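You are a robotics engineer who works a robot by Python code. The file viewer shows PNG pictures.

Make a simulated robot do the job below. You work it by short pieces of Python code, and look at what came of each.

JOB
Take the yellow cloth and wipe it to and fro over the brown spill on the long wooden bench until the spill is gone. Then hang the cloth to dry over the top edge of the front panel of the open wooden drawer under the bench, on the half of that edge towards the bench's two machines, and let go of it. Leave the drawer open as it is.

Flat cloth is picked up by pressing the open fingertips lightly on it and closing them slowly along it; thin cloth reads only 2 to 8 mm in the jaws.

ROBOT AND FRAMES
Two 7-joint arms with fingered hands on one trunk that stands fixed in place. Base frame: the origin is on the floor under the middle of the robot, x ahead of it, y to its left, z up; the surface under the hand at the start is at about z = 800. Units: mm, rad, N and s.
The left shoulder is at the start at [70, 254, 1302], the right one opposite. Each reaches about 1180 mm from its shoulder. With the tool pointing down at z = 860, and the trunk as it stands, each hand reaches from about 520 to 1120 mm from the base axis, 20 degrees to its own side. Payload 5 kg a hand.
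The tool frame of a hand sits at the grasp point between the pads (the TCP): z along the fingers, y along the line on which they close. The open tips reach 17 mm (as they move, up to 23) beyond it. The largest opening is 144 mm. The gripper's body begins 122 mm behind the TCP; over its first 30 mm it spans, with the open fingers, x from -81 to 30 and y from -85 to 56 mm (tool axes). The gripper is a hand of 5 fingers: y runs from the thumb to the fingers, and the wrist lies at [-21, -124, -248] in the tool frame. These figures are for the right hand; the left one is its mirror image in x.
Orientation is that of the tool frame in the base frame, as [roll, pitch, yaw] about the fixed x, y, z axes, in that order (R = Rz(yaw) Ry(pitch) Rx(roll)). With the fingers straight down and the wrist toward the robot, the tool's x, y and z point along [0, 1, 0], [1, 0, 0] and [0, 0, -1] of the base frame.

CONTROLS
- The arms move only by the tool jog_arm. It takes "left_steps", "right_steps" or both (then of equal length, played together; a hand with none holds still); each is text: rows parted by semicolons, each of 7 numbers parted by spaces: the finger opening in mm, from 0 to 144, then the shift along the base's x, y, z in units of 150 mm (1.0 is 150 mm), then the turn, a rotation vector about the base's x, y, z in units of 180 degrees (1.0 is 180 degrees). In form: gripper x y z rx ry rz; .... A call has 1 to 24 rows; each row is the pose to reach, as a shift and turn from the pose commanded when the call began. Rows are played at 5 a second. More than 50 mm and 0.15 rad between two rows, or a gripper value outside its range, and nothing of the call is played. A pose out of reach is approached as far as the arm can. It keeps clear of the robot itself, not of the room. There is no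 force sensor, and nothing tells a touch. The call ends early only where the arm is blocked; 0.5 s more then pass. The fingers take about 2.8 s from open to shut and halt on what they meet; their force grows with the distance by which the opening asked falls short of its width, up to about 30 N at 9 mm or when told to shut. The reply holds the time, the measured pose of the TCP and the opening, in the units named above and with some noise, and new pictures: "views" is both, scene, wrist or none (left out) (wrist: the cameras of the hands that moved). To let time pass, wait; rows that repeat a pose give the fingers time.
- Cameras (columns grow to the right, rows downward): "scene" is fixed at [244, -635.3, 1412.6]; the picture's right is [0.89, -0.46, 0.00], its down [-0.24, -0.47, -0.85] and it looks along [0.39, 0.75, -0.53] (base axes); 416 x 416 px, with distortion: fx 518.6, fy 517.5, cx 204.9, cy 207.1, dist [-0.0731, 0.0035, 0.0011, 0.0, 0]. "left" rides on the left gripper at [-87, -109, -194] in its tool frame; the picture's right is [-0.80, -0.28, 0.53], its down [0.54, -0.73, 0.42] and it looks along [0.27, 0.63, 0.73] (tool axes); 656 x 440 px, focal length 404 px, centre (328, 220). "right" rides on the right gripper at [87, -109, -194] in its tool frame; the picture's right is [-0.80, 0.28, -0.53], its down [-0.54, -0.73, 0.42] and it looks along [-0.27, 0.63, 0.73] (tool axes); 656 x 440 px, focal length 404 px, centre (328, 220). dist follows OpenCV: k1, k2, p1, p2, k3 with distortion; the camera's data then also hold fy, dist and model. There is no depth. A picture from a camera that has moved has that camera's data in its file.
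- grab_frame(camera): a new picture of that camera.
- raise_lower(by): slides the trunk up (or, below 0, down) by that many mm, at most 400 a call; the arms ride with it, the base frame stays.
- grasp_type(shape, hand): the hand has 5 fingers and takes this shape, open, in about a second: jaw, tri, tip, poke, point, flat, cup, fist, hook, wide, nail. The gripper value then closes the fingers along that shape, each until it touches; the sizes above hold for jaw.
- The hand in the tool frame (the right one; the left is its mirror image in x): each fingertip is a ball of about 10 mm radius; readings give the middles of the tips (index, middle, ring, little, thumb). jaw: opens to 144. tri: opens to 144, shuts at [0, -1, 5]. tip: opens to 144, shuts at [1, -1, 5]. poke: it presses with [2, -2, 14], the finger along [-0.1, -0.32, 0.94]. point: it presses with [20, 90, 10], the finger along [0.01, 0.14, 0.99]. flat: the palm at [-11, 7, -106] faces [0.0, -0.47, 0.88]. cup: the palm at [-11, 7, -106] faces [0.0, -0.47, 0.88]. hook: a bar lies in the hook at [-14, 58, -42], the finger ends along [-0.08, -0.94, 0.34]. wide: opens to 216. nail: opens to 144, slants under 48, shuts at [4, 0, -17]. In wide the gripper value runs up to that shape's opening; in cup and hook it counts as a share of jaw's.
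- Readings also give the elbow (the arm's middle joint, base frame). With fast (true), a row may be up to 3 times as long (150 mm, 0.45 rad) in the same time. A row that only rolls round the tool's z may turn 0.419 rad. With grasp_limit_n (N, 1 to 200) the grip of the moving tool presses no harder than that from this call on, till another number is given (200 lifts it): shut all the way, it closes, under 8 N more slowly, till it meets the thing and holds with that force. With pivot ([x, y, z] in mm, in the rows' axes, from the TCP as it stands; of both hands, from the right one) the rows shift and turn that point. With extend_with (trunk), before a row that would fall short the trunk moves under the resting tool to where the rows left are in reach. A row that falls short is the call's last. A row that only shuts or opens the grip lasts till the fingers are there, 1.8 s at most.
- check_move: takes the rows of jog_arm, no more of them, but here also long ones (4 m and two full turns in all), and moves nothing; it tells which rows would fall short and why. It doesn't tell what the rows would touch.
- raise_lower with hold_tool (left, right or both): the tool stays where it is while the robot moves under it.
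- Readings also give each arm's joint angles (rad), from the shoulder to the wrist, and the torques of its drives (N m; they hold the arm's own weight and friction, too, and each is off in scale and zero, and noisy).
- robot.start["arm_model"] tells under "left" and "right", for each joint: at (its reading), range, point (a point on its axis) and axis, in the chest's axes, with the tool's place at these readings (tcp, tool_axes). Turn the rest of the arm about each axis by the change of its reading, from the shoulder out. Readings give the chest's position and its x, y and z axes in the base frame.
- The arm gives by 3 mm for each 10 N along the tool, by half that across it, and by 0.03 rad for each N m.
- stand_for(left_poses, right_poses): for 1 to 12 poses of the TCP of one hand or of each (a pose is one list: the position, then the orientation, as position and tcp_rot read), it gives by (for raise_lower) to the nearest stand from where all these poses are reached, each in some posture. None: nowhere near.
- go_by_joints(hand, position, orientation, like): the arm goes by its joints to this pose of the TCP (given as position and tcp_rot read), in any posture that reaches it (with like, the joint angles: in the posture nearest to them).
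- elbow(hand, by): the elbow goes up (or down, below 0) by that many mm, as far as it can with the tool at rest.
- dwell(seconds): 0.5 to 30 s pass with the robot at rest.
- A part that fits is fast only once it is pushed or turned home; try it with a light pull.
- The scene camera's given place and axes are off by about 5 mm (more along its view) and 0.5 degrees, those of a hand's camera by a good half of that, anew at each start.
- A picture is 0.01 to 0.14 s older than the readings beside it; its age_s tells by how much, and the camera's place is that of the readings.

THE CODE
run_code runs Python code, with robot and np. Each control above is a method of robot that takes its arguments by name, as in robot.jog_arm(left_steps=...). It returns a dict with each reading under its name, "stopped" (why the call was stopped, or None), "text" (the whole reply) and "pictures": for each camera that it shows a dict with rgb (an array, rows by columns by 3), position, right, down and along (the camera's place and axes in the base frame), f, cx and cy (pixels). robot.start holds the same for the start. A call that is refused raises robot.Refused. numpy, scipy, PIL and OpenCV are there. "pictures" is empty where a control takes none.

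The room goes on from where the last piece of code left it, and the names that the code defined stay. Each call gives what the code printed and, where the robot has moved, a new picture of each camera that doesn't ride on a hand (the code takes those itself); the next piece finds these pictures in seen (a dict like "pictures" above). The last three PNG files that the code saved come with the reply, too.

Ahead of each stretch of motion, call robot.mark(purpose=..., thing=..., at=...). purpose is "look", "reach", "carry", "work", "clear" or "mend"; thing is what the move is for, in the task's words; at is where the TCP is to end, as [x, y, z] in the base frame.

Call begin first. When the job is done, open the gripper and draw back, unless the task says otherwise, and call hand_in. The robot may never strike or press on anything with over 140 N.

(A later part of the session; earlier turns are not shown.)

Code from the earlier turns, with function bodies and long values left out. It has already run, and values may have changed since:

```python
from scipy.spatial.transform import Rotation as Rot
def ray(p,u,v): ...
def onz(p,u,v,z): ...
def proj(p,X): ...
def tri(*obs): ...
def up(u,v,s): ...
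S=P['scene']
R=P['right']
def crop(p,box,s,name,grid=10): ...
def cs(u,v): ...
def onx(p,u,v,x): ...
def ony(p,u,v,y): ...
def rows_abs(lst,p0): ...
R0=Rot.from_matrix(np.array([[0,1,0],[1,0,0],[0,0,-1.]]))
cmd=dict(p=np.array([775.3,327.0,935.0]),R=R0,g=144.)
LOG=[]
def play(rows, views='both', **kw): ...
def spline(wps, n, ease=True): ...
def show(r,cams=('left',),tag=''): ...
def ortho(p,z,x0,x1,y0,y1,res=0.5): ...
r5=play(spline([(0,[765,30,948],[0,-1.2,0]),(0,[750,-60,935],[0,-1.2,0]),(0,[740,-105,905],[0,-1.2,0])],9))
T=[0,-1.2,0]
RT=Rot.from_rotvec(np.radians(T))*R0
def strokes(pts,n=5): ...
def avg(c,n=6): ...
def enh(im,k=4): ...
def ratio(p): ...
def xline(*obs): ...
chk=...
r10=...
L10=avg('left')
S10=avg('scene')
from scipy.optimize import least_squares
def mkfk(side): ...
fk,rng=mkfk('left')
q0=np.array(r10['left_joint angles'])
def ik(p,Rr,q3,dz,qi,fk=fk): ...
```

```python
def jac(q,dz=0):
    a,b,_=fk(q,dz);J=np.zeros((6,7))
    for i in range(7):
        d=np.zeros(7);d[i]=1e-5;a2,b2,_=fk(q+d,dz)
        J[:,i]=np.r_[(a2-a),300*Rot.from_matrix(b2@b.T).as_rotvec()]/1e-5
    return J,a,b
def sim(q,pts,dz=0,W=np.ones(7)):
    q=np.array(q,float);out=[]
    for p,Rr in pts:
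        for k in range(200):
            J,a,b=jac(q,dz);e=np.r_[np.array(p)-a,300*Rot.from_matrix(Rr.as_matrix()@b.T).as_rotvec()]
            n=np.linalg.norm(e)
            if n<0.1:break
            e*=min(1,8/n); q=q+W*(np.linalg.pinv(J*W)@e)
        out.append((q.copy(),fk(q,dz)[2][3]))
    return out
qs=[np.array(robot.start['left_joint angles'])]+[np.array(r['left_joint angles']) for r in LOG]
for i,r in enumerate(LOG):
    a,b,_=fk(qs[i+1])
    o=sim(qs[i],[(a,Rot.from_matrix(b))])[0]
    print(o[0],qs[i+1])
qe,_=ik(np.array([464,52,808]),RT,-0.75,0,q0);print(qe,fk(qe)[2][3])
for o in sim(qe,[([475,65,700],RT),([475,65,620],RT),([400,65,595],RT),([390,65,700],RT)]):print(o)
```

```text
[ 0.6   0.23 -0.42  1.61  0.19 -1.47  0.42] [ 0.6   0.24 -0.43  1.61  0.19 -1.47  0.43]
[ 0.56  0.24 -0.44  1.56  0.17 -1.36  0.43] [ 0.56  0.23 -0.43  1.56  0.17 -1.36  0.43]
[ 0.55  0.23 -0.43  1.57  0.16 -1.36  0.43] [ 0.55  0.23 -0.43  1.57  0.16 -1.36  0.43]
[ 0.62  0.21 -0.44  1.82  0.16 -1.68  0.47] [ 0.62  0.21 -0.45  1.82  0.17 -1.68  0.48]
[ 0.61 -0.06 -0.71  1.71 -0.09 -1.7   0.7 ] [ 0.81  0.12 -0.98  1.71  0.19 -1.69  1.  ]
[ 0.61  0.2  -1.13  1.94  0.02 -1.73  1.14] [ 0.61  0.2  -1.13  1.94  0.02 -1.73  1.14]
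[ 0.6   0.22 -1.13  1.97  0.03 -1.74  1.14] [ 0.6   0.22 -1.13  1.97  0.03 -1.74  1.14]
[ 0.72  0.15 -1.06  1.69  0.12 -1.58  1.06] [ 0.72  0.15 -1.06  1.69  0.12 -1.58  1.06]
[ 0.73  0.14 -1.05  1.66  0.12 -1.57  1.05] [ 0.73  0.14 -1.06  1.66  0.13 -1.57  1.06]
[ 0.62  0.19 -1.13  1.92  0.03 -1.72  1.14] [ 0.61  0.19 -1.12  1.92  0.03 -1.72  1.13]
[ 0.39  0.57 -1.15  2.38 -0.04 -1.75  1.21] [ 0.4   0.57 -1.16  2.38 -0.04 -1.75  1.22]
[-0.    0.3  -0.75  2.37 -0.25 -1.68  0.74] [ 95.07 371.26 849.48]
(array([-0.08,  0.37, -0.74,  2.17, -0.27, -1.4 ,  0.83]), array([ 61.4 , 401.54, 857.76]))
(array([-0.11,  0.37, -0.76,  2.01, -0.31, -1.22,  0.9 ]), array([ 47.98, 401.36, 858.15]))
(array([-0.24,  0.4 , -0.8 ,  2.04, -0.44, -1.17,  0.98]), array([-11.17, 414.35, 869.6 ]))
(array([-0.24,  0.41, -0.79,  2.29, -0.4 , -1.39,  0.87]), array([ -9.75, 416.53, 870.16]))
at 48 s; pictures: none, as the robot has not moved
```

```python
robot.mark(purpose='mend',thing='elbow away from the wall',at=[464,52,808])
r11=robot.elbow(hand='left',by=-80)
print(r11['text'])
tcp=np.array(r10['left_position'])
for n,a,b in [('nr',(482,558),(922,656)),('nl',(240,308),(655,877)),('fr',(610,490),(885,523)),('fl',(290,200),(543,803)),('apex',(503,312),(712,572)),('far r',(655,465),(790,537))]:
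    X,e=tri((S10,*cs(*a)),(L10,*up(*b,2)));print(n,X-tcp,e)
print('floor of drawer / inner front', tri((S,*cs(520,955)),(L10,400+up(528,660,5)[0],240+up(528,660,5)[1])))
for u,v in [(115,270),(155,258),(482,1030),(526,1015)]: print(onz(S,*cs(u,v),570))
for u,v in [(1106,724),(1131,757),(795,879),(875,879)]: print(onz(L10,*up(u,v,2),570))
print('handle',onx(S,*cs(335,835),417),onx(S,*cs(228,600),417))
print('drawer floor',ony(S,*cs(275,445),355),ony(S,*cs(215,350),355))
```

```text
time: 49.8
left_position: [464.3, 52.0, 808.0]
left_tcp_rot: [3.125, -0.001, 1.568]
left_grip_width: 3.1
left_shape: jaw
left_fingertips: [[-8.6, 14.7, 5.8], [16.1, 11.4, 4.1], [39.6, 6.9, 0.1], [61.1, 10.1, -16.4], [-2.7, -2.9, 1.0]]
left_joint angles: [0.009, 0.321, -0.763, 2.379, -0.246, -1.688, 0.756]
left_joint torques: [15.47, 2.98, 6.46, 16.96, -1.82, 1.44, 0.16]
left_elbow: [99.3, 379.6, 850.0]
right_position: [804.8, -314.9, 934.2]
right_tcp_rot: [3.141, -0.001, 1.57]
right_grip_width: 143.7
right_shape: jaw
right_fingertips: [[9.3, 81.1, 5.4], [-16.4, 82.0, 5.7], [-38.6, 83.0, -0.4], [-61.0, 80.3, -26.8], [-0.5, -83.0, 2.6]]
right_joint angles: [0.7, 0.724, -0.581, 1.782, 0.63, -1.412, 0.579]
right_joint torques: [52.0, 8.89, 19.2, 5.54, -1.02, 2.08, -0.17]
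right_elbow: [326.7, -548.2, 1042.4]
trunk travel left (down, up): [-400.0, 540.0]
chest position: [6.2, -1.9, 1302.6]
chest axes: [[1.0, 0.0, -0.0043], [0.0, 1.0, 0.0011], [0.0043, -0.0011, 1.0]]
nr [-21.22 -46.78 -71.29] [2.2, 2.2]
nl [-60.15  39.85 -23.36] [0.7, 0.7]
fr [ 15.3  -59.66 -49.72] [3.0, 3.0]
fl [-36.71  54.16   0.55] [1.2, 1.2]
apex [  5.23 -13.43  -9.42] [0.4, 0.4]
far r [ 46.95 -21.64 -84.08] [0.8, 0.8]
floor of drawer / inner front (array([448.63,  16.11, 539.29]), [1.2, 1.2])
[417.82 386.18 570.  ]
[434.92 386.11 570.  ]
[418.72 -28.17 570.  ]
[433.26 -29.23 570.  ]
[433.37 -28.34 570.  ]
[417.53 -29.38 570.  ]
[430.35 139.75 570.  ]
[415.81 100.76 570.  ]
handle [417.   128.57 495.38] [417.   255.58 498.83]
drawer floor [466.77 355.   476.7 ] [447.49 355.   538.78]
at 50 s; pictures: scene
```

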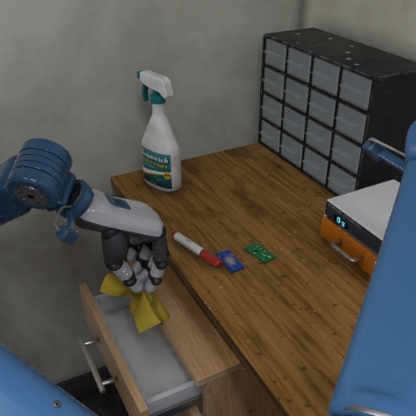

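```python
L11=avg('left');S11=avg('scene')
for q in (L11,S11): q['rgb']=q['rgb'].round().astype(np.uint8)
crop(S11,(90,255,190,345),12,'a.png');crop(L11,(250,240,490,440),5,'b.png')
t5=np.array(r5['left_position']);S5=r5['pictures']['scene'];L5=r5['pictures']['left']
def c5(u,v): a,b=up(u,v,6);return 200+a,170+b
for n,a,b in [('bulge',(680,655),(755,725)),('nr',(765,740),(940,640)),('nl',(467,470),(635,878)),('farr',(912,700),(838,520))]:
    X,e=tri((S5,*c5(*a)),(L5,*up(*b,2)));print(n,X-t5,e)
X,e=tri((S10,*cs(432,438)),(L10,*up(750,718,2)));print('bulge now',X-tcp,e)
q11=np.array(r11['left_joint angles'])
for rv in ([0,-1.2,-15],[0,-1.2,-20],[-8,-1.2,-18]):
    Rr=Rot.from_rotvec(np.radians(rv))*R0
    print(rv)
    for o in sim(q11,[([462,65,655],Rr),([420,65,640],Rr),([400,65,595],Rr),([390,65,700],Rr)]):print('  ',o)
```

```text
bulge [ -4.58  14.43 -84.14] [7.9, 7.9]
nr [-25.64 -57.72 -53.9 ] [0.4, 0.4]
nl [-56.59  43.94 -19.16] [0.0, 0.0]
farr [ 41.24 -44.15 -77.14] [1.2, 1.2]
bulge now [-10.86  19.48 -81.36] [0.2, 0.2]
[0, -1.2, -15]
   (array([-0.06,  0.5 , -0.8 ,  2.11, -0.12, -1.17,  0.71]), array([ 70.36, 455.19, 879.24]))
   (array([-0.14,  0.51, -0.82,  2.14, -0.2 , -1.14,  0.75]), array([ 36.06, 461.86, 883.81]))
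   (array([-0.18,  0.51, -0.83,  2.06, -0.27, -1.04,  0.79]), array([ 16.19, 459.15, 884.54]))
   (array([-0.17,  0.53, -0.82,  2.3 , -0.21, -1.27,  0.73]), array([ 22.34, 469.23, 888.88]))
[0, -1.2, -20]
   (array([-0.04,  0.53, -0.81,  2.11, -0.06, -1.13,  0.65]), array([ 79.21, 468.51, 885.94]))
   (array([-0.12,  0.55, -0.83,  2.14, -0.14, -1.1 ,  0.68]), array([ 44.86, 474.67, 889.79]))
   (array([-0.17,  0.54, -0.84,  2.06, -0.21, -1.  ,  0.72]), array([ 24.43, 470.91, 889.53]))
   (array([-0.15,  0.57, -0.83,  2.3 , -0.15, -1.23,  0.67]), array([ 31.85, 483.32, 895.53]))
[-8, -1.2, -18]
   (array([-0.08,  0.56, -0.75,  2.11,  0.05, -1.01,  0.69]), array([ 64.52, 483.41, 893.87]))
   (array([-0.16,  0.57, -0.76,  2.13, -0.03, -0.97,  0.72]), array([ 28.59, 487.96, 898.5 ]))
   (array([-0.21,  0.56, -0.76,  2.05, -0.1 , -0.87,  0.74]), array([  7.75, 481.49, 897.45]))
   (array([-0.2 ,  0.6 , -0.75,  2.3 , -0.05, -1.09,  0.72]), array([ 13.69, 499.47, 907.2 ]))
at 57 s; pictures: a.png, b.png
```

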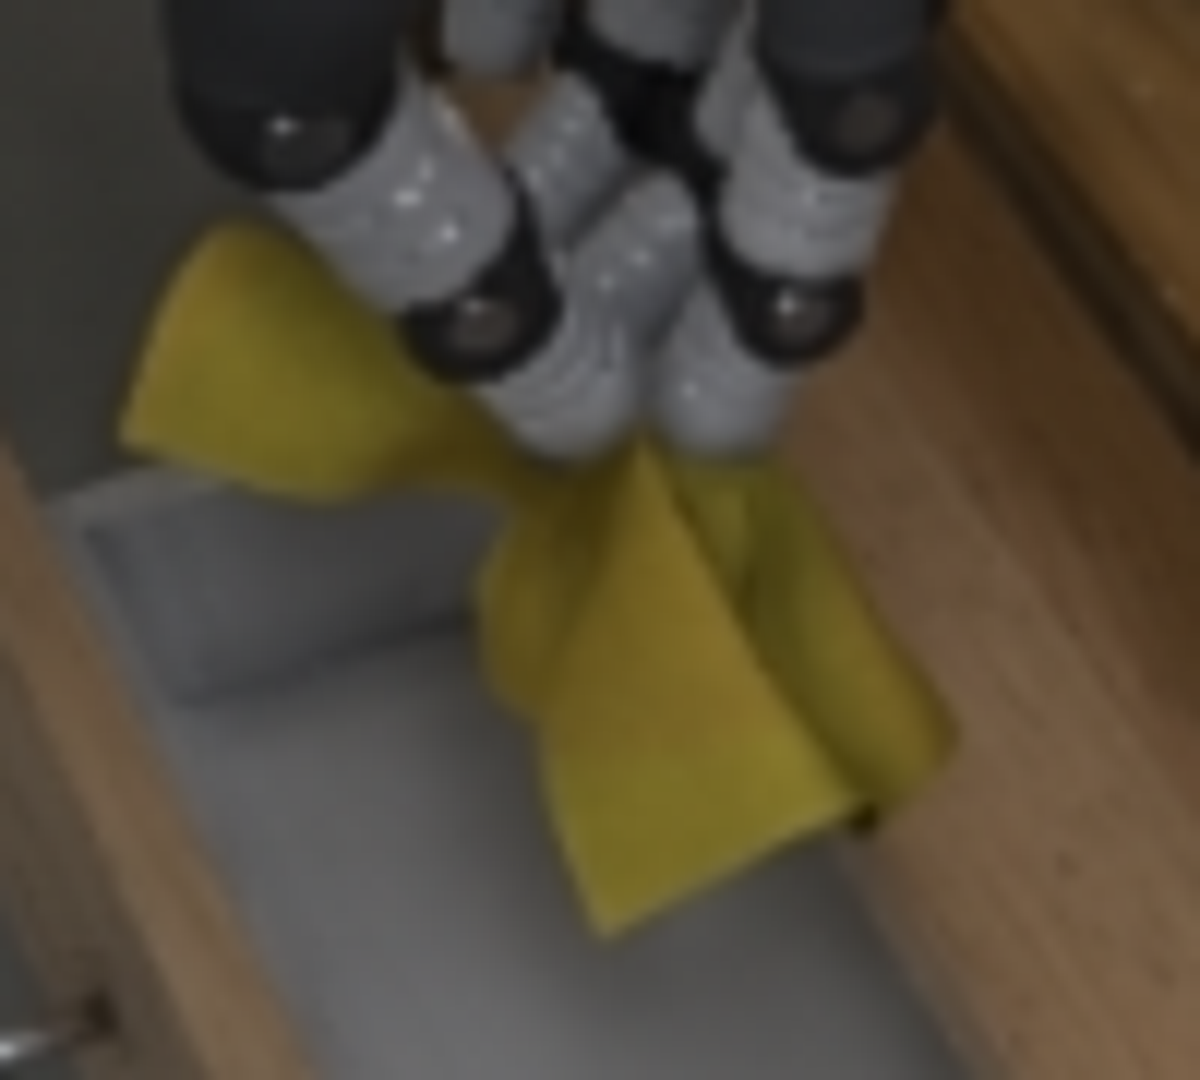

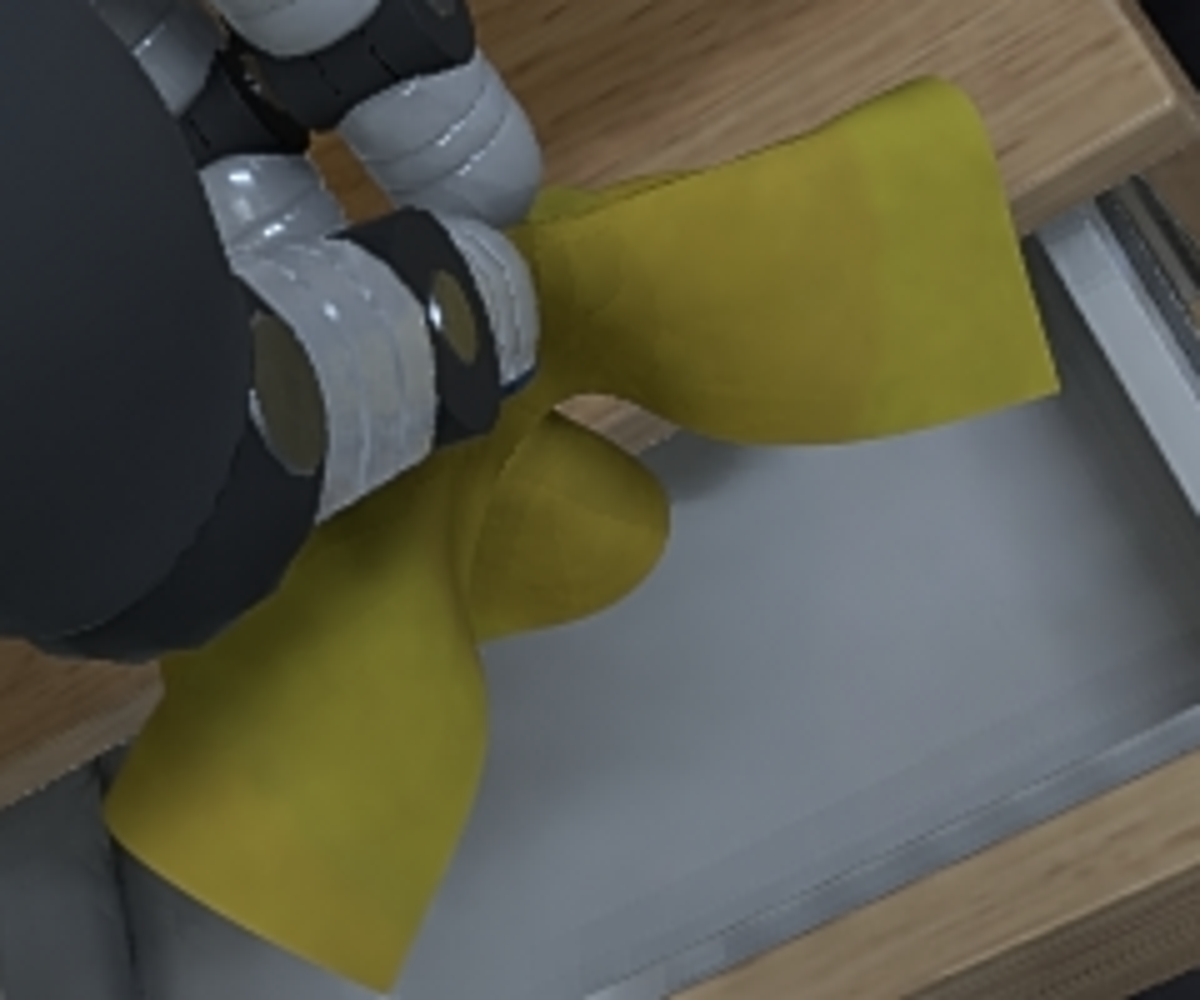

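```python
pts=dict(nr=[-21,-47,-71],nl=[-60,40,-23],bulge=[-11,19,-81],farr=[47,-22,-84])
for q3 in (-0.763,-0.65,-0.58):
    qe,_=ik(fk(q11)[0],RT,q3,0,q11); print('start',fk(qe)[2][3],qe)
    for rv in ([0,-1.2,0],[0,-1.2,-8],[-6,-1.2,-12],[0,6,-10],[-8,4,-10]):
        Rr=Rot.from_rotvec(np.radians(rv))*R0
        print('  ',rv,[o[1].round().tolist() for o in sim(qe,[([455,60,655],Rr),([420,60,640],Rr),([400,60,595],Rr),([390,60,680],Rr)])])
for rv in ([0,-1.2,-8],[-6,-1.2,-12],[0,6,-10],[-8,4,-10]):
    D=Rot.from_rotvec(np.radians(rv))*R0*RT.inv()
    print(rv,{k:D.apply(v).round().tolist() for k,v in pts.items()})
```

```text
start [ 99.37 377.9  851.51] [ 0.01  0.32 -0.76  2.38 -0.25 -1.69  0.76]
   [0, -1.2, 0] [[45.0, 410.0, 861.0], [17.0, 417.0, 866.0], [-1.0, 418.0, 869.0], [-2.0, 422.0, 871.0]]
   [0, -1.2, -8] [[56.0, 433.0, 870.0], [27.0, 439.0, 874.0], [8.0, 439.0, 876.0], [9.0, 446.0, 879.0]]
   [-6, -1.2, -12] [[51.0, 460.0, 882.0], [21.0, 464.0, 886.0], [1.0, 460.0, 887.0], [3.0, 472.0, 893.0]]
   [0, 6, -10] [[79.0, 424.0, 866.0], [50.0, 431.0, 869.0], [29.0, 432.0, 871.0], [33.0, 437.0, 873.0]]
   [-8, 4, -10] [[59.0, 449.0, 877.0], [28.0, 455.0, 881.0], [8.0, 452.0, 882.0], [10.0, 462.0, 887.0]]
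start [ 49.82 322.24 839.26] [-0.1   0.19 -0.65  2.38 -0.32 -1.64  0.58]
   [0, -1.2, 0] [[-4.0, 359.0, 852.0], [-35.0, 367.0, 860.0], [-52.0, 369.0, 865.0], [-57.0, 370.0, 866.0]]
   [0, -1.2, -8] [[8.0, 385.0, 857.0], [-24.0, 392.0, 864.0], [-43.0, 392.0, 869.0], [-46.0, 396.0, 871.0]]
   [-6, -1.2, -12] [[5.0, 412.0, 866.0], [-27.0, 416.0, 874.0], [-47.0, 414.0, 878.0], [-50.0, 422.0, 882.0]]
   [0, 6, -10] [[33.0, 374.0, 851.0], [1.0, 382.0, 857.0], [-19.0, 385.0, 861.0], [-19.0, 386.0, 862.0]]
   [-8, 4, -10] [[14.0, 398.0, 860.0], [-18.0, 403.0, 867.0], [-39.0, 403.0, 871.0], [-40.0, 409.0, 874.0]]
start [ 18.24 278.7  837.31] [-0.17  0.09 -0.58  2.38 -0.36 -1.6   0.46]
   [0, -1.2, 0] [[-34.0, 318.0, 850.0], [-66.0, 326.0, 860.0], [-84.0, 329.0, 866.0], [-91.0, 328.0, 869.0]]
   [0, -1.2, -8] [[-23.0, 346.0, 852.0], [-55.0, 353.0, 862.0], [-74.0, 354.0, 868.0], [-80.0, 356.0, 870.0]]
   [-6, -1.2, -12] [[-23.0, 373.0, 859.0], [-57.0, 378.0, 868.0], [-76.0, 376.0, 874.0], [-82.0, 382.0, 878.0]]
   [0, 6, -10] [[5.0, 335.0, 845.0], [-29.0, 342.0, 853.0], [-49.0, 346.0, 859.0], [-51.0, 345.0, 859.0]]
   [-8, 4, -10] [[-12.0, 357.0, 853.0], [-47.0, 362.0, 862.0], [-66.0, 363.0, 868.0], [-71.0, 366.0, 870.0]]
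[0, -1.2, -8] {'nr': [-27.0, -44.0, -71.0], 'nl': [-54.0, 48.0, -23.0], 'bulge': [-8.0, 20.0, -81.0], 'farr': [43.0, -28.0, -84.0]}
[-6, -1.2, -12] {'nr': [-31.0, -49.0, -66.0], 'nl': [-51.0, 49.0, -28.0], 'bulge': [-8.0, 13.0, -83.0], 'farr': [40.0, -40.0, -81.0]}
[0, 6, -10] {'nr': [-38.0, -42.0, -67.0], 'nl': [-55.0, 50.0, -16.0], 'bulge': [-18.0, 22.0, -79.0], 'farr': [32.0, -29.0, -89.0]}
[-8, 4, -10] {'nr': [-36.0, -51.0, -62.0], 'nl': [-54.0, 47.0, -24.0], 'bulge': [-16.0, 10.0, -82.0], 'farr': [34.0, -41.0, -83.0]}
at 57 s; pictures: none, as the robot has not moved
```

```python
r12=robot.elbow(hand='left',by=-12); print(r12['left_elbow'],r12['stopped'],r12['left_position'])
q12=np.array(r12['left_joint angles'])
V=[-8,1,-12];RV=Rot.from_rotvec(np.radians(V))*R0
pred=[o[1].round().tolist() for o in sim(q12,[([462,68,655],RV),([420,68,640],RV),([400,68,595],RV)])];print(pred)
if max(p[1] for p in pred)<445 and r12['stopped'] is None:
    robot.mark(purpose='carry',thing='yellow cloth to the top edge of the drawer front',at=[405,68,592])
    r13=play(spline([(0,[462,62,730],[-5,0,-7]),(0,[462,68,650],V)],8))
    show(r13,('left',));crop(r13['pictures']['scene'],(50,250,230,416),7,'b.png')
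```

```text
[67.0, 343.0, 842.3] None [463.9, 51.7, 807.8]
[[28.0, 434.0, 872.0], [-10.0, 440.0, 880.0], [-30.0, 436.0, 882.0]]
stopped None
time 63.9
left_position [463.5, 68.0, 650.0]
left_grip_width 2.9
left_fingertips [[-8.6, 14.7, 5.8], [15.7, 9.4, 4.4], [39.6, 6.9, 0.1], [61.1, 10.1, -16.4], [-2.7, -2.9, 1.0]]
left_elbow [19.9, 430.8, 867.7]
rot [-3.135, 0.144, 1.356] tq [12.6, 7.78, 7.05, 19.53, -0.85, 1.83, 0.13] chest [5.0, -0.7, 1301.2]
at 64 s; pictures: scene, left.png, b.png
```

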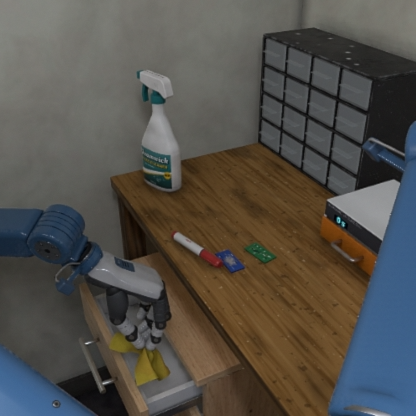

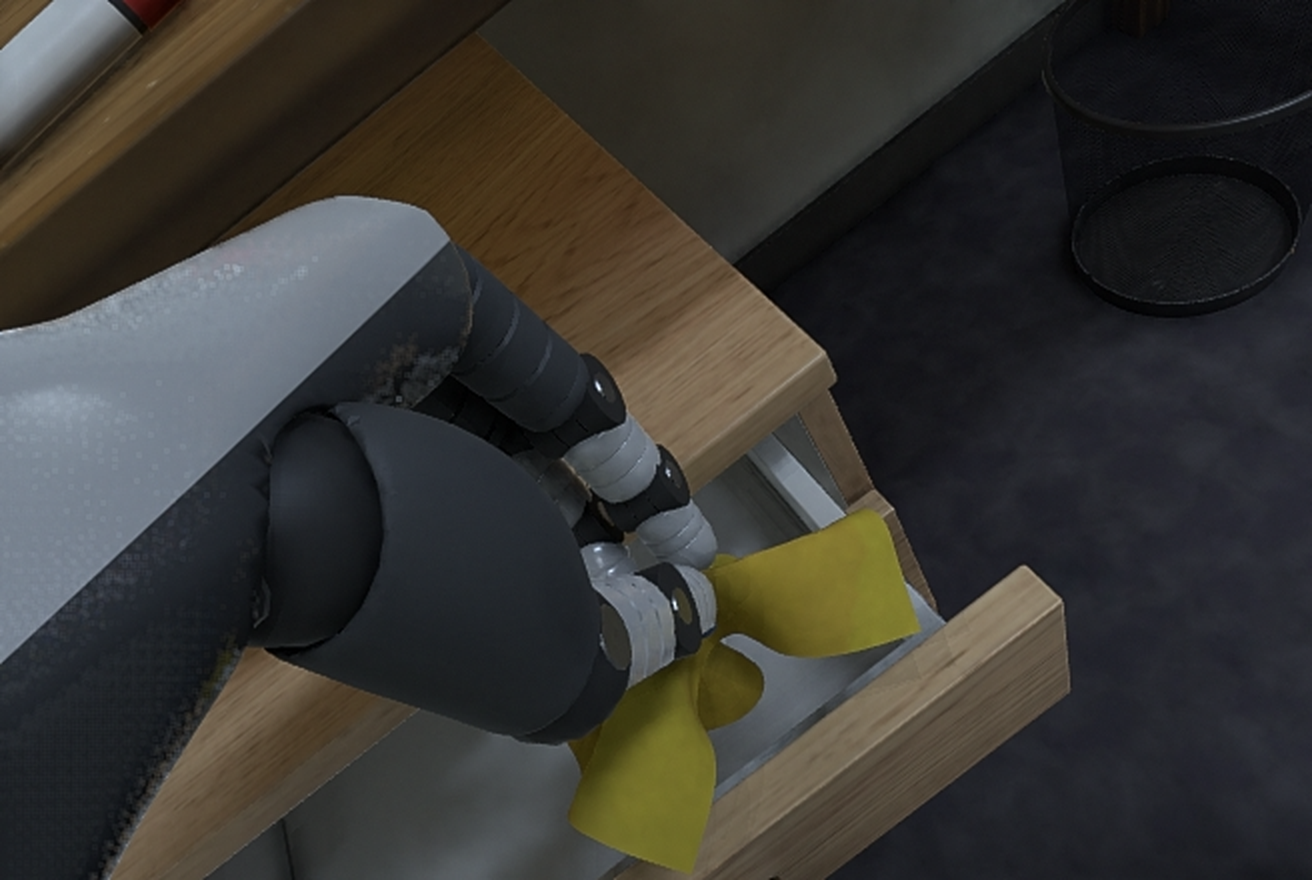

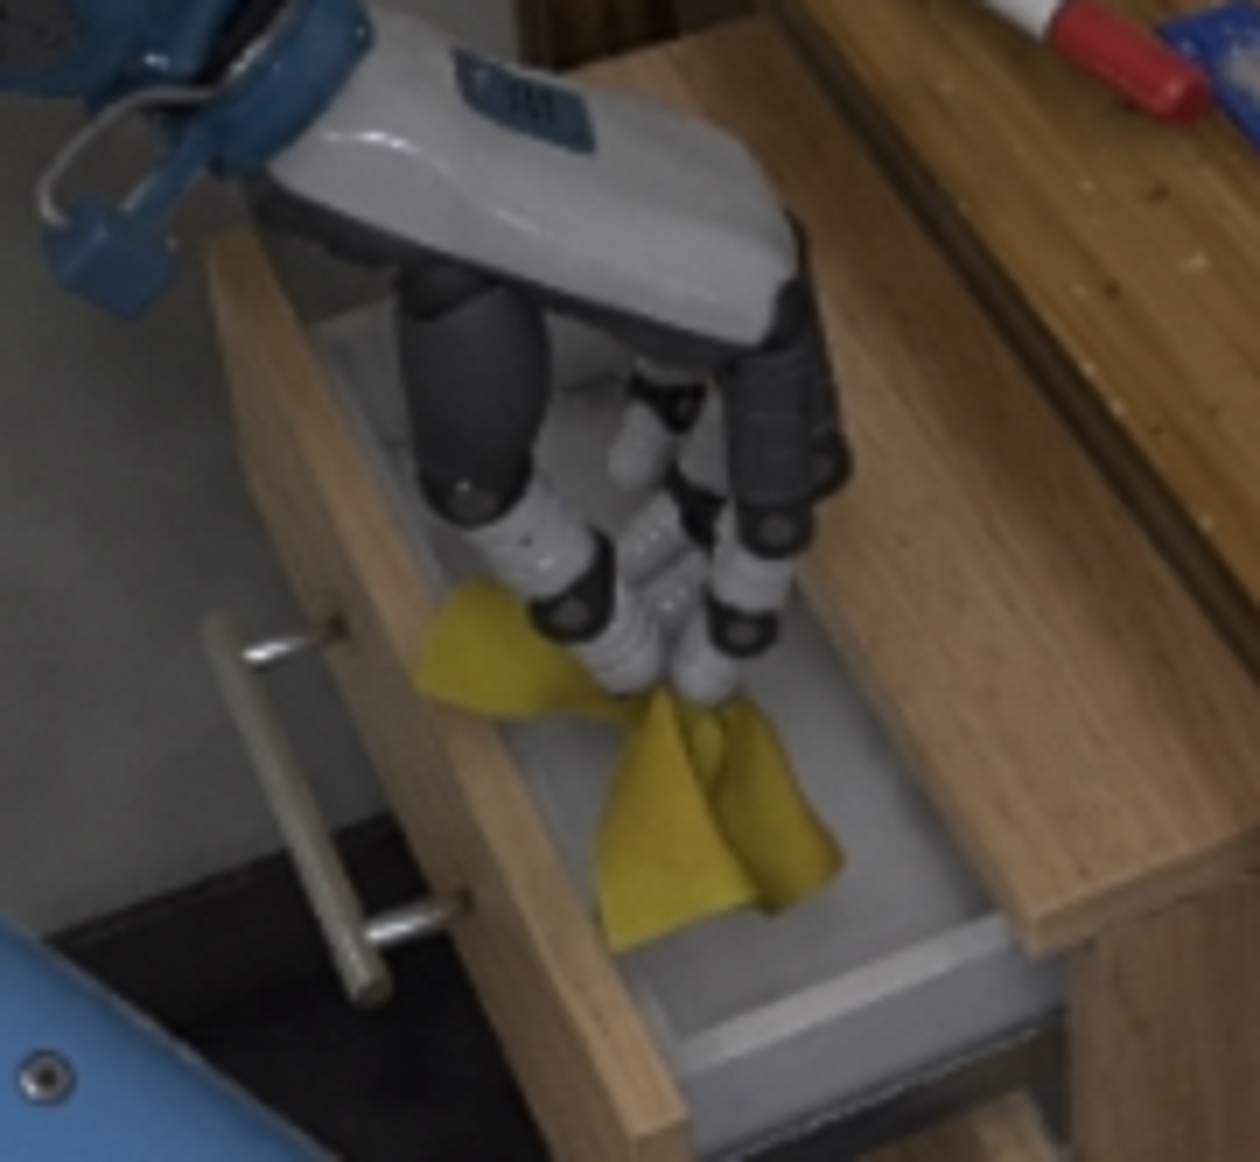

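```python
S13=r13['pictures']['scene'];L13=r13['pictures']['left']
def c7(u,v): a,b=up(u,v,7);return 50+a,250+b
for n,a,b in [('nr',(612,950),(919,630)),('nl',(415,685),(693,872)),('fr',(752,900),(875,509)),('fl',(480,580),(570,820)),('apex',(665,690),(713,570))]:
    print(n,tri((S13,*c7(*a)),(L13,*up(*b,2))))
print('panel in',tri((L10,*up(1106,724,2)),(L13,*up(1025,565,2)),(S,*cs(526,1015))))
print('panel out',tri((L10,*up(1131,757,2)),(L13,*up(1062,601,2)),(S,*cs(482,1030))))
print('panel bottom',tri((L10,*up(1151,790,2)),(L13,*up(1070,690,2))))
o,r_=ray(L13,*up(750,715,2))
for z in (575,565,555): print(onz(L13,*up(750,715,2),z),onz(L13,*up(715,728,2),z))
```

```text
nr (array([431.71,  12.86, 594.09]), [1.2, 1.2])
nl (array([408.68, 105.95, 620.81]), [0.9, 0.9])
fr (array([467.52,  -1.3 , 609.51]), [0.0, 0.0])
fl (array([437.32, 127.7 , 631.1 ]), [1.3, 1.3])
apex (array([465.8 ,  50.93, 644.21]), [0.9, 0.9])
panel in (array([433.93, -29.57, 571.82]), [1.5, 2.1, 1.2])
panel out (array([418.25, -29.73, 572.62]), [1.2, 1.2, 0.3])
panel bottom (array([415.78, -27.36, 476.45]), [0.4, 0.4])
[452.33  75.8  575.  ] [456.41  88.86 575.  ]
[456.22  77.27 565.  ] [460.45  90.8  565.  ]
[460.12  78.74 555.  ] [464.49  92.73 555.  ]
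at 64 s; pictures: none, as the robot has not moved
```

```python
r14=play(spline([(0,[443,70,637],V),(0,[422,73,620],V),(0,[406,76,598],V)],9))
show(r14,('left',));crop(r14['pictures']['scene'],(50,250,230,416),7,'b.png')
```

```text
stopped None
time 70.2
left_position [406.4, 76.6, 599.3]
left_grip_width 3.2
left_fingertips [[-8.6, 14.7, 5.8], [15.7, 9.4, 4.4], [39.6, 6.9, 0.1], [61.1, 10.1, -16.4], [-2.7, -2.9, 1.0]]
left_elbow [-31.6, 439.5, 883.9]
rot [-3.138, 0.143, 1.359] tq [7.86, 8.13, 5.12, 18.08, -0.92, 1.5, 0.11] chest [4.1, -0.7, 1301.9]
at 71 s; pictures: scene, left.png, b.png
```

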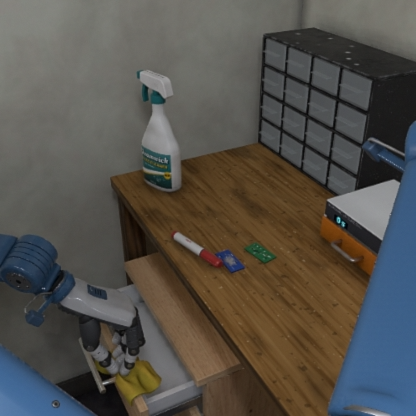

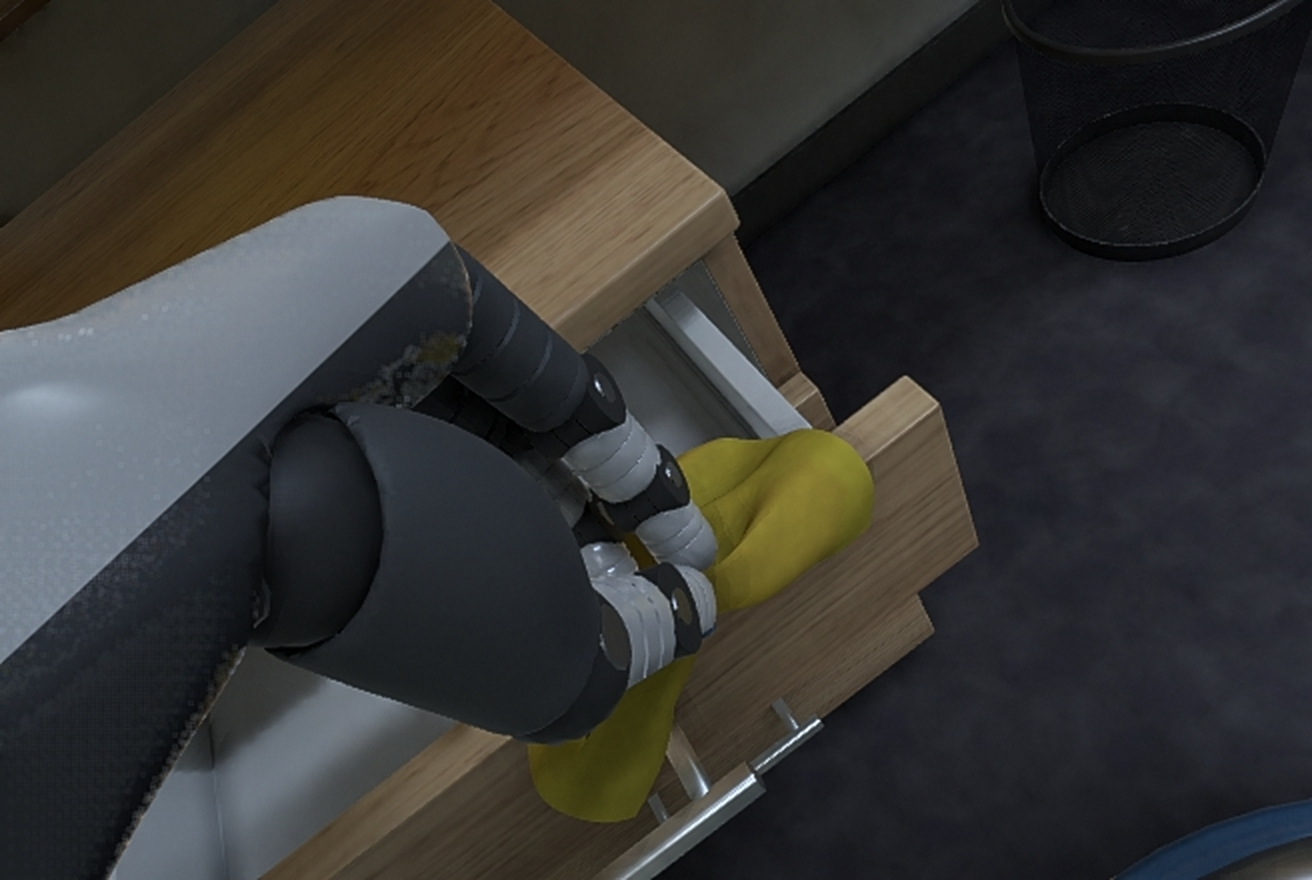

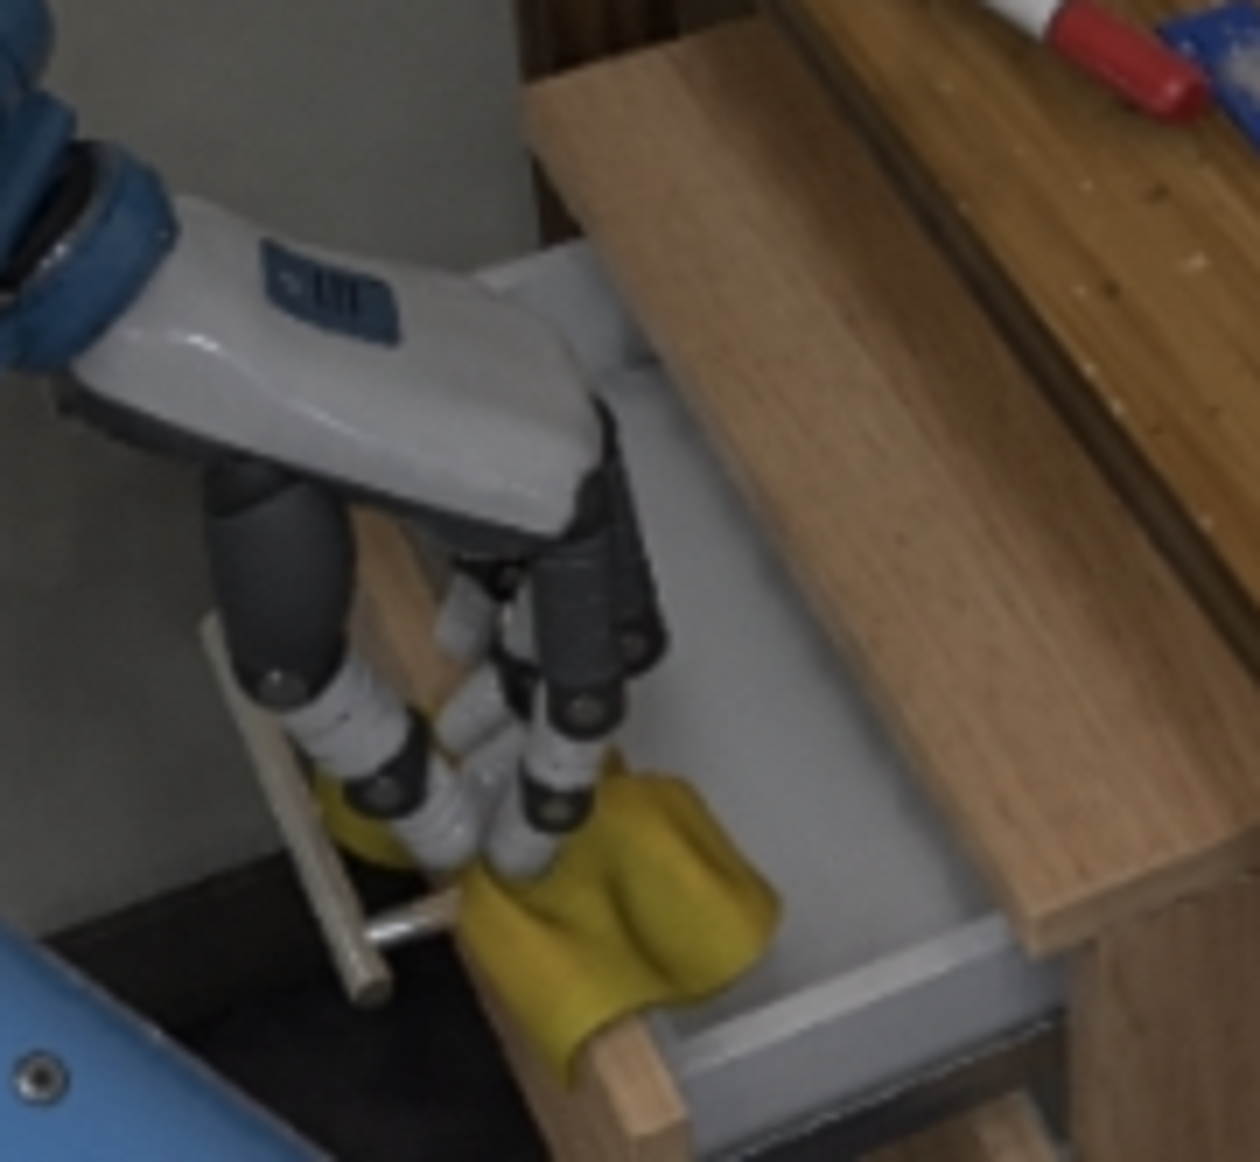

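```python
L14=avg('left');S14=avg('scene')
for q in (L14,S14): q['rgb']=q['rgb'].round().astype(np.uint8)
def gam(p,g=0.65):
    q=dict(p);q['rgb']=(255*(p['rgb']/255.)**g).astype(np.uint8);return q
crop(gam(S14),(80,335,180,416),12,'a.png');crop(gam(L14),(250,180,490,430),5,'b.png')
print('nr',tri((S14,*c7(568,1090)),(L14,*up(868,525,2))))
print('on panel face',onx(S14,*c7(568,1090),413), onx(L14,*up(868,525,2),413),onx(L14,*up(635,818,2),413))
for z in (570,555,540): print(z,onz(S14,*c7(780,910),z),onz(S14,*c7(720,990),z),onz(S14,*c7(690,780),z),onz(S14,*c7(610,745),z))
```

```text
nr (array([413.27,   9.93, 547.28]), [1.0, 1.0])
on panel face [413.    11.89 543.87] [413.    10.52 549.93] [413.   156.1  469.88]
570 [484.26  22.9  570.  ] [458.03   4.66 570.  ] [479.54  79.71 570.  ] [463.17 103.38 570.  ]
555 [488.54  34.61 555.  ] [461.84  16.05 555.  ] [483.73  92.44 555.  ] [467.07 116.53 555.  ]
540 [492.82  46.33 540.  ] [465.65  27.44 540.  ] [487.93 105.17 540.  ] [470.97 129.68 540.  ]
at 78 s; pictures: a.png, b.png
```

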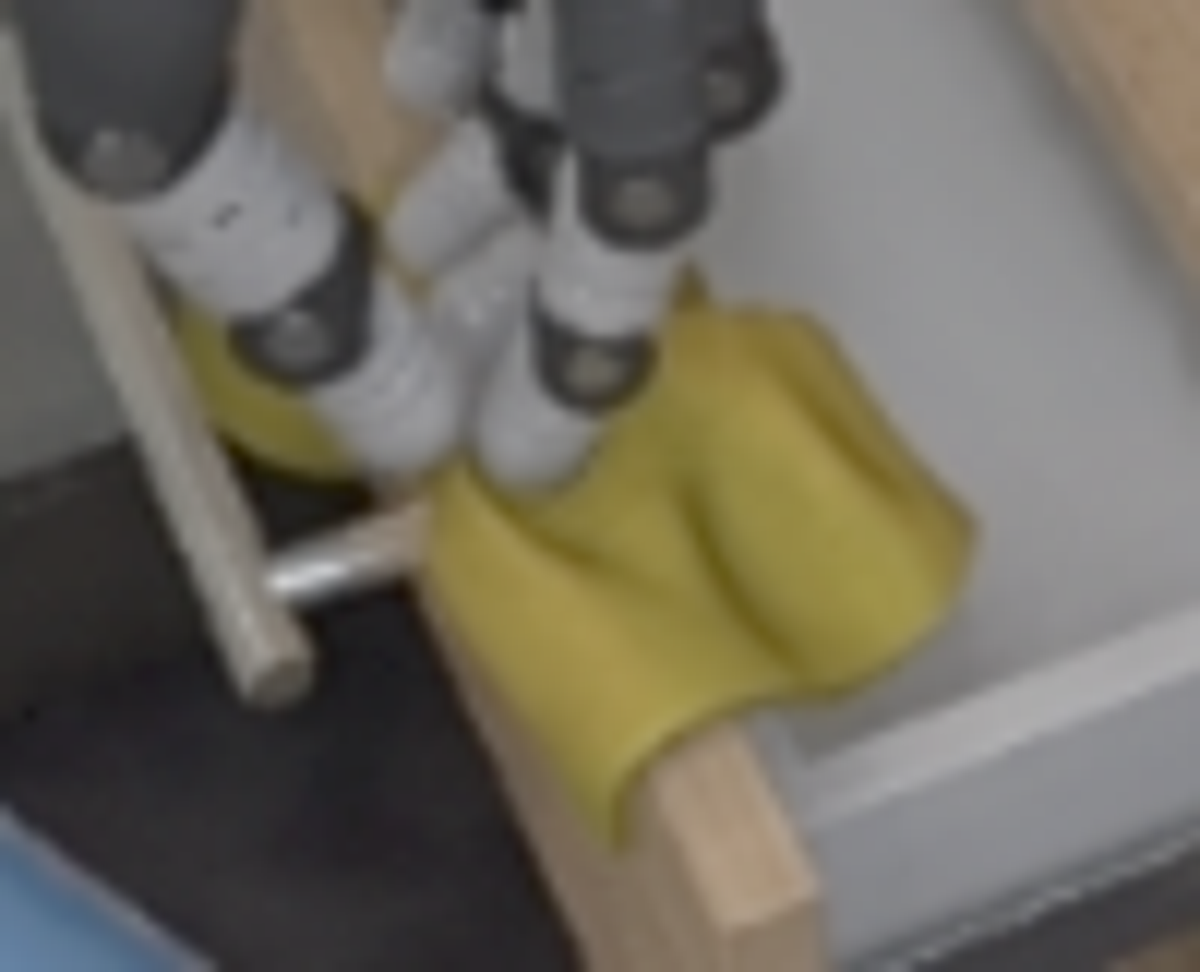

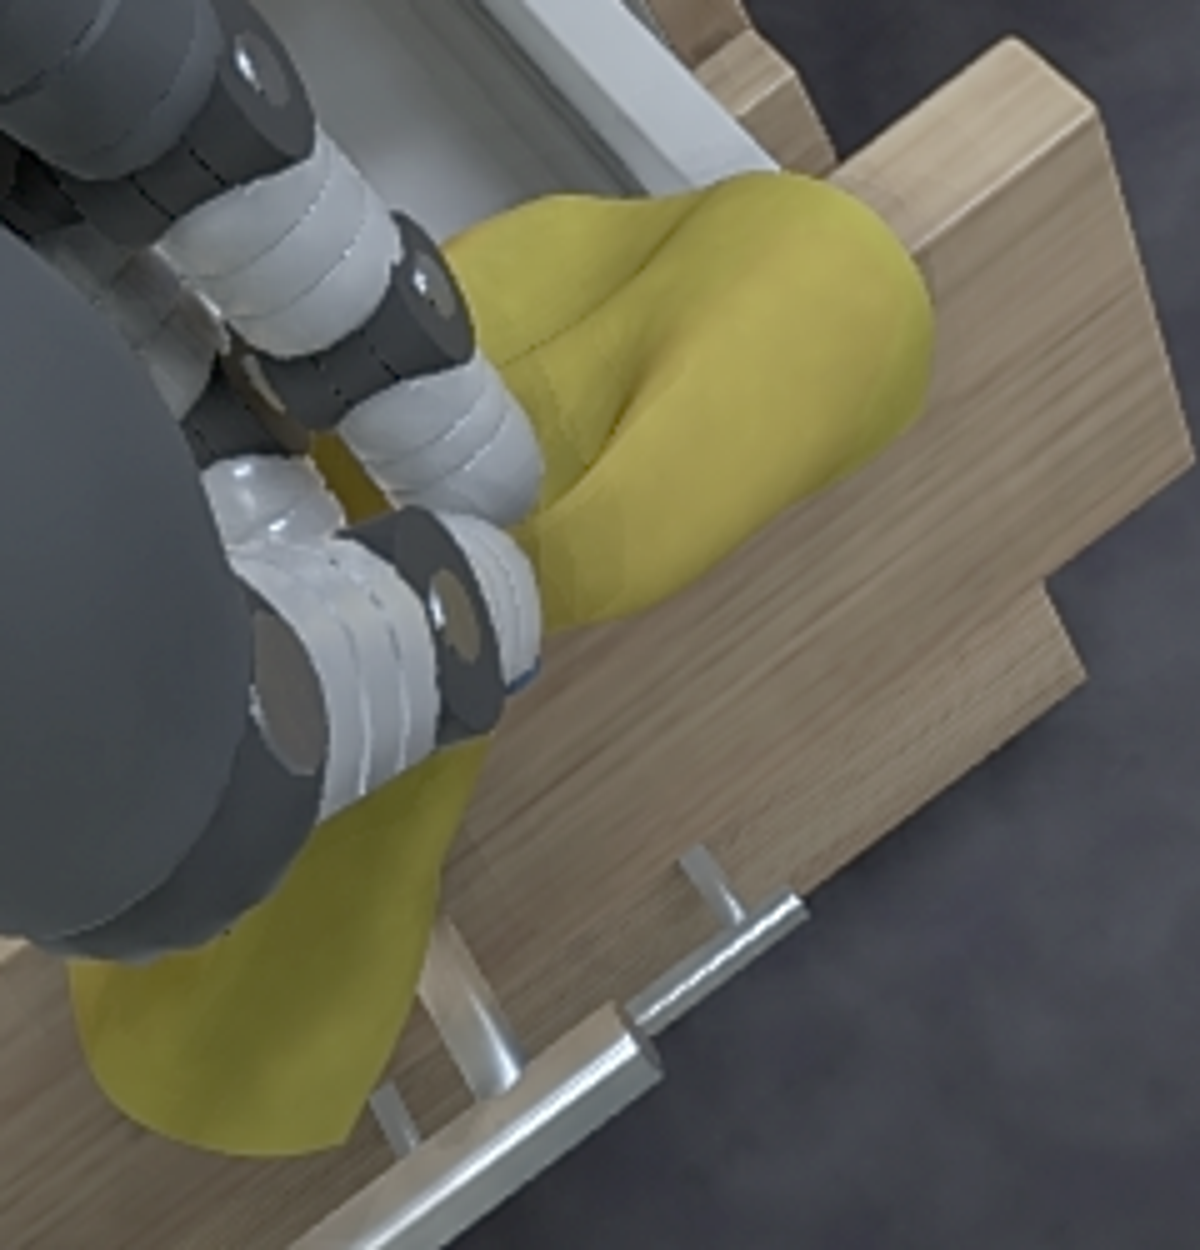

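```python
robot.mark(purpose='carry',thing='yellow cloth over the top edge of the drawer front',at=[393,77,592])
r15=play(spline([(0,[393,77,592],V)],3))
crop(gam(r15['pictures']['scene']),(80,335,180,416),12,'a.png');crop(gam(r15['pictures']['left']),(250,180,490,430),5,'b.png')
```

```text
stopped None
time 80.0
left_position [392.7, 77.7, 590.8]
left_grip_width 3.2
left_fingertips [[-8.6, 14.7, 5.8], [15.7, 9.4, 4.4], [39.6, 6.9, 0.1], [61.1, 10.1, -16.4], [-2.7, -2.9, 1.0]]
left_elbow [-48.3, 439.2, 886.3]
rot [-3.138, 0.141, 1.359] tq [6.94, 7.37, 5.31, 18.52, -0.89, 1.6, 0.09] chest [3.9, -0.6, 1301.9]
at 80 s; pictures: scene, a.png, b.png
```

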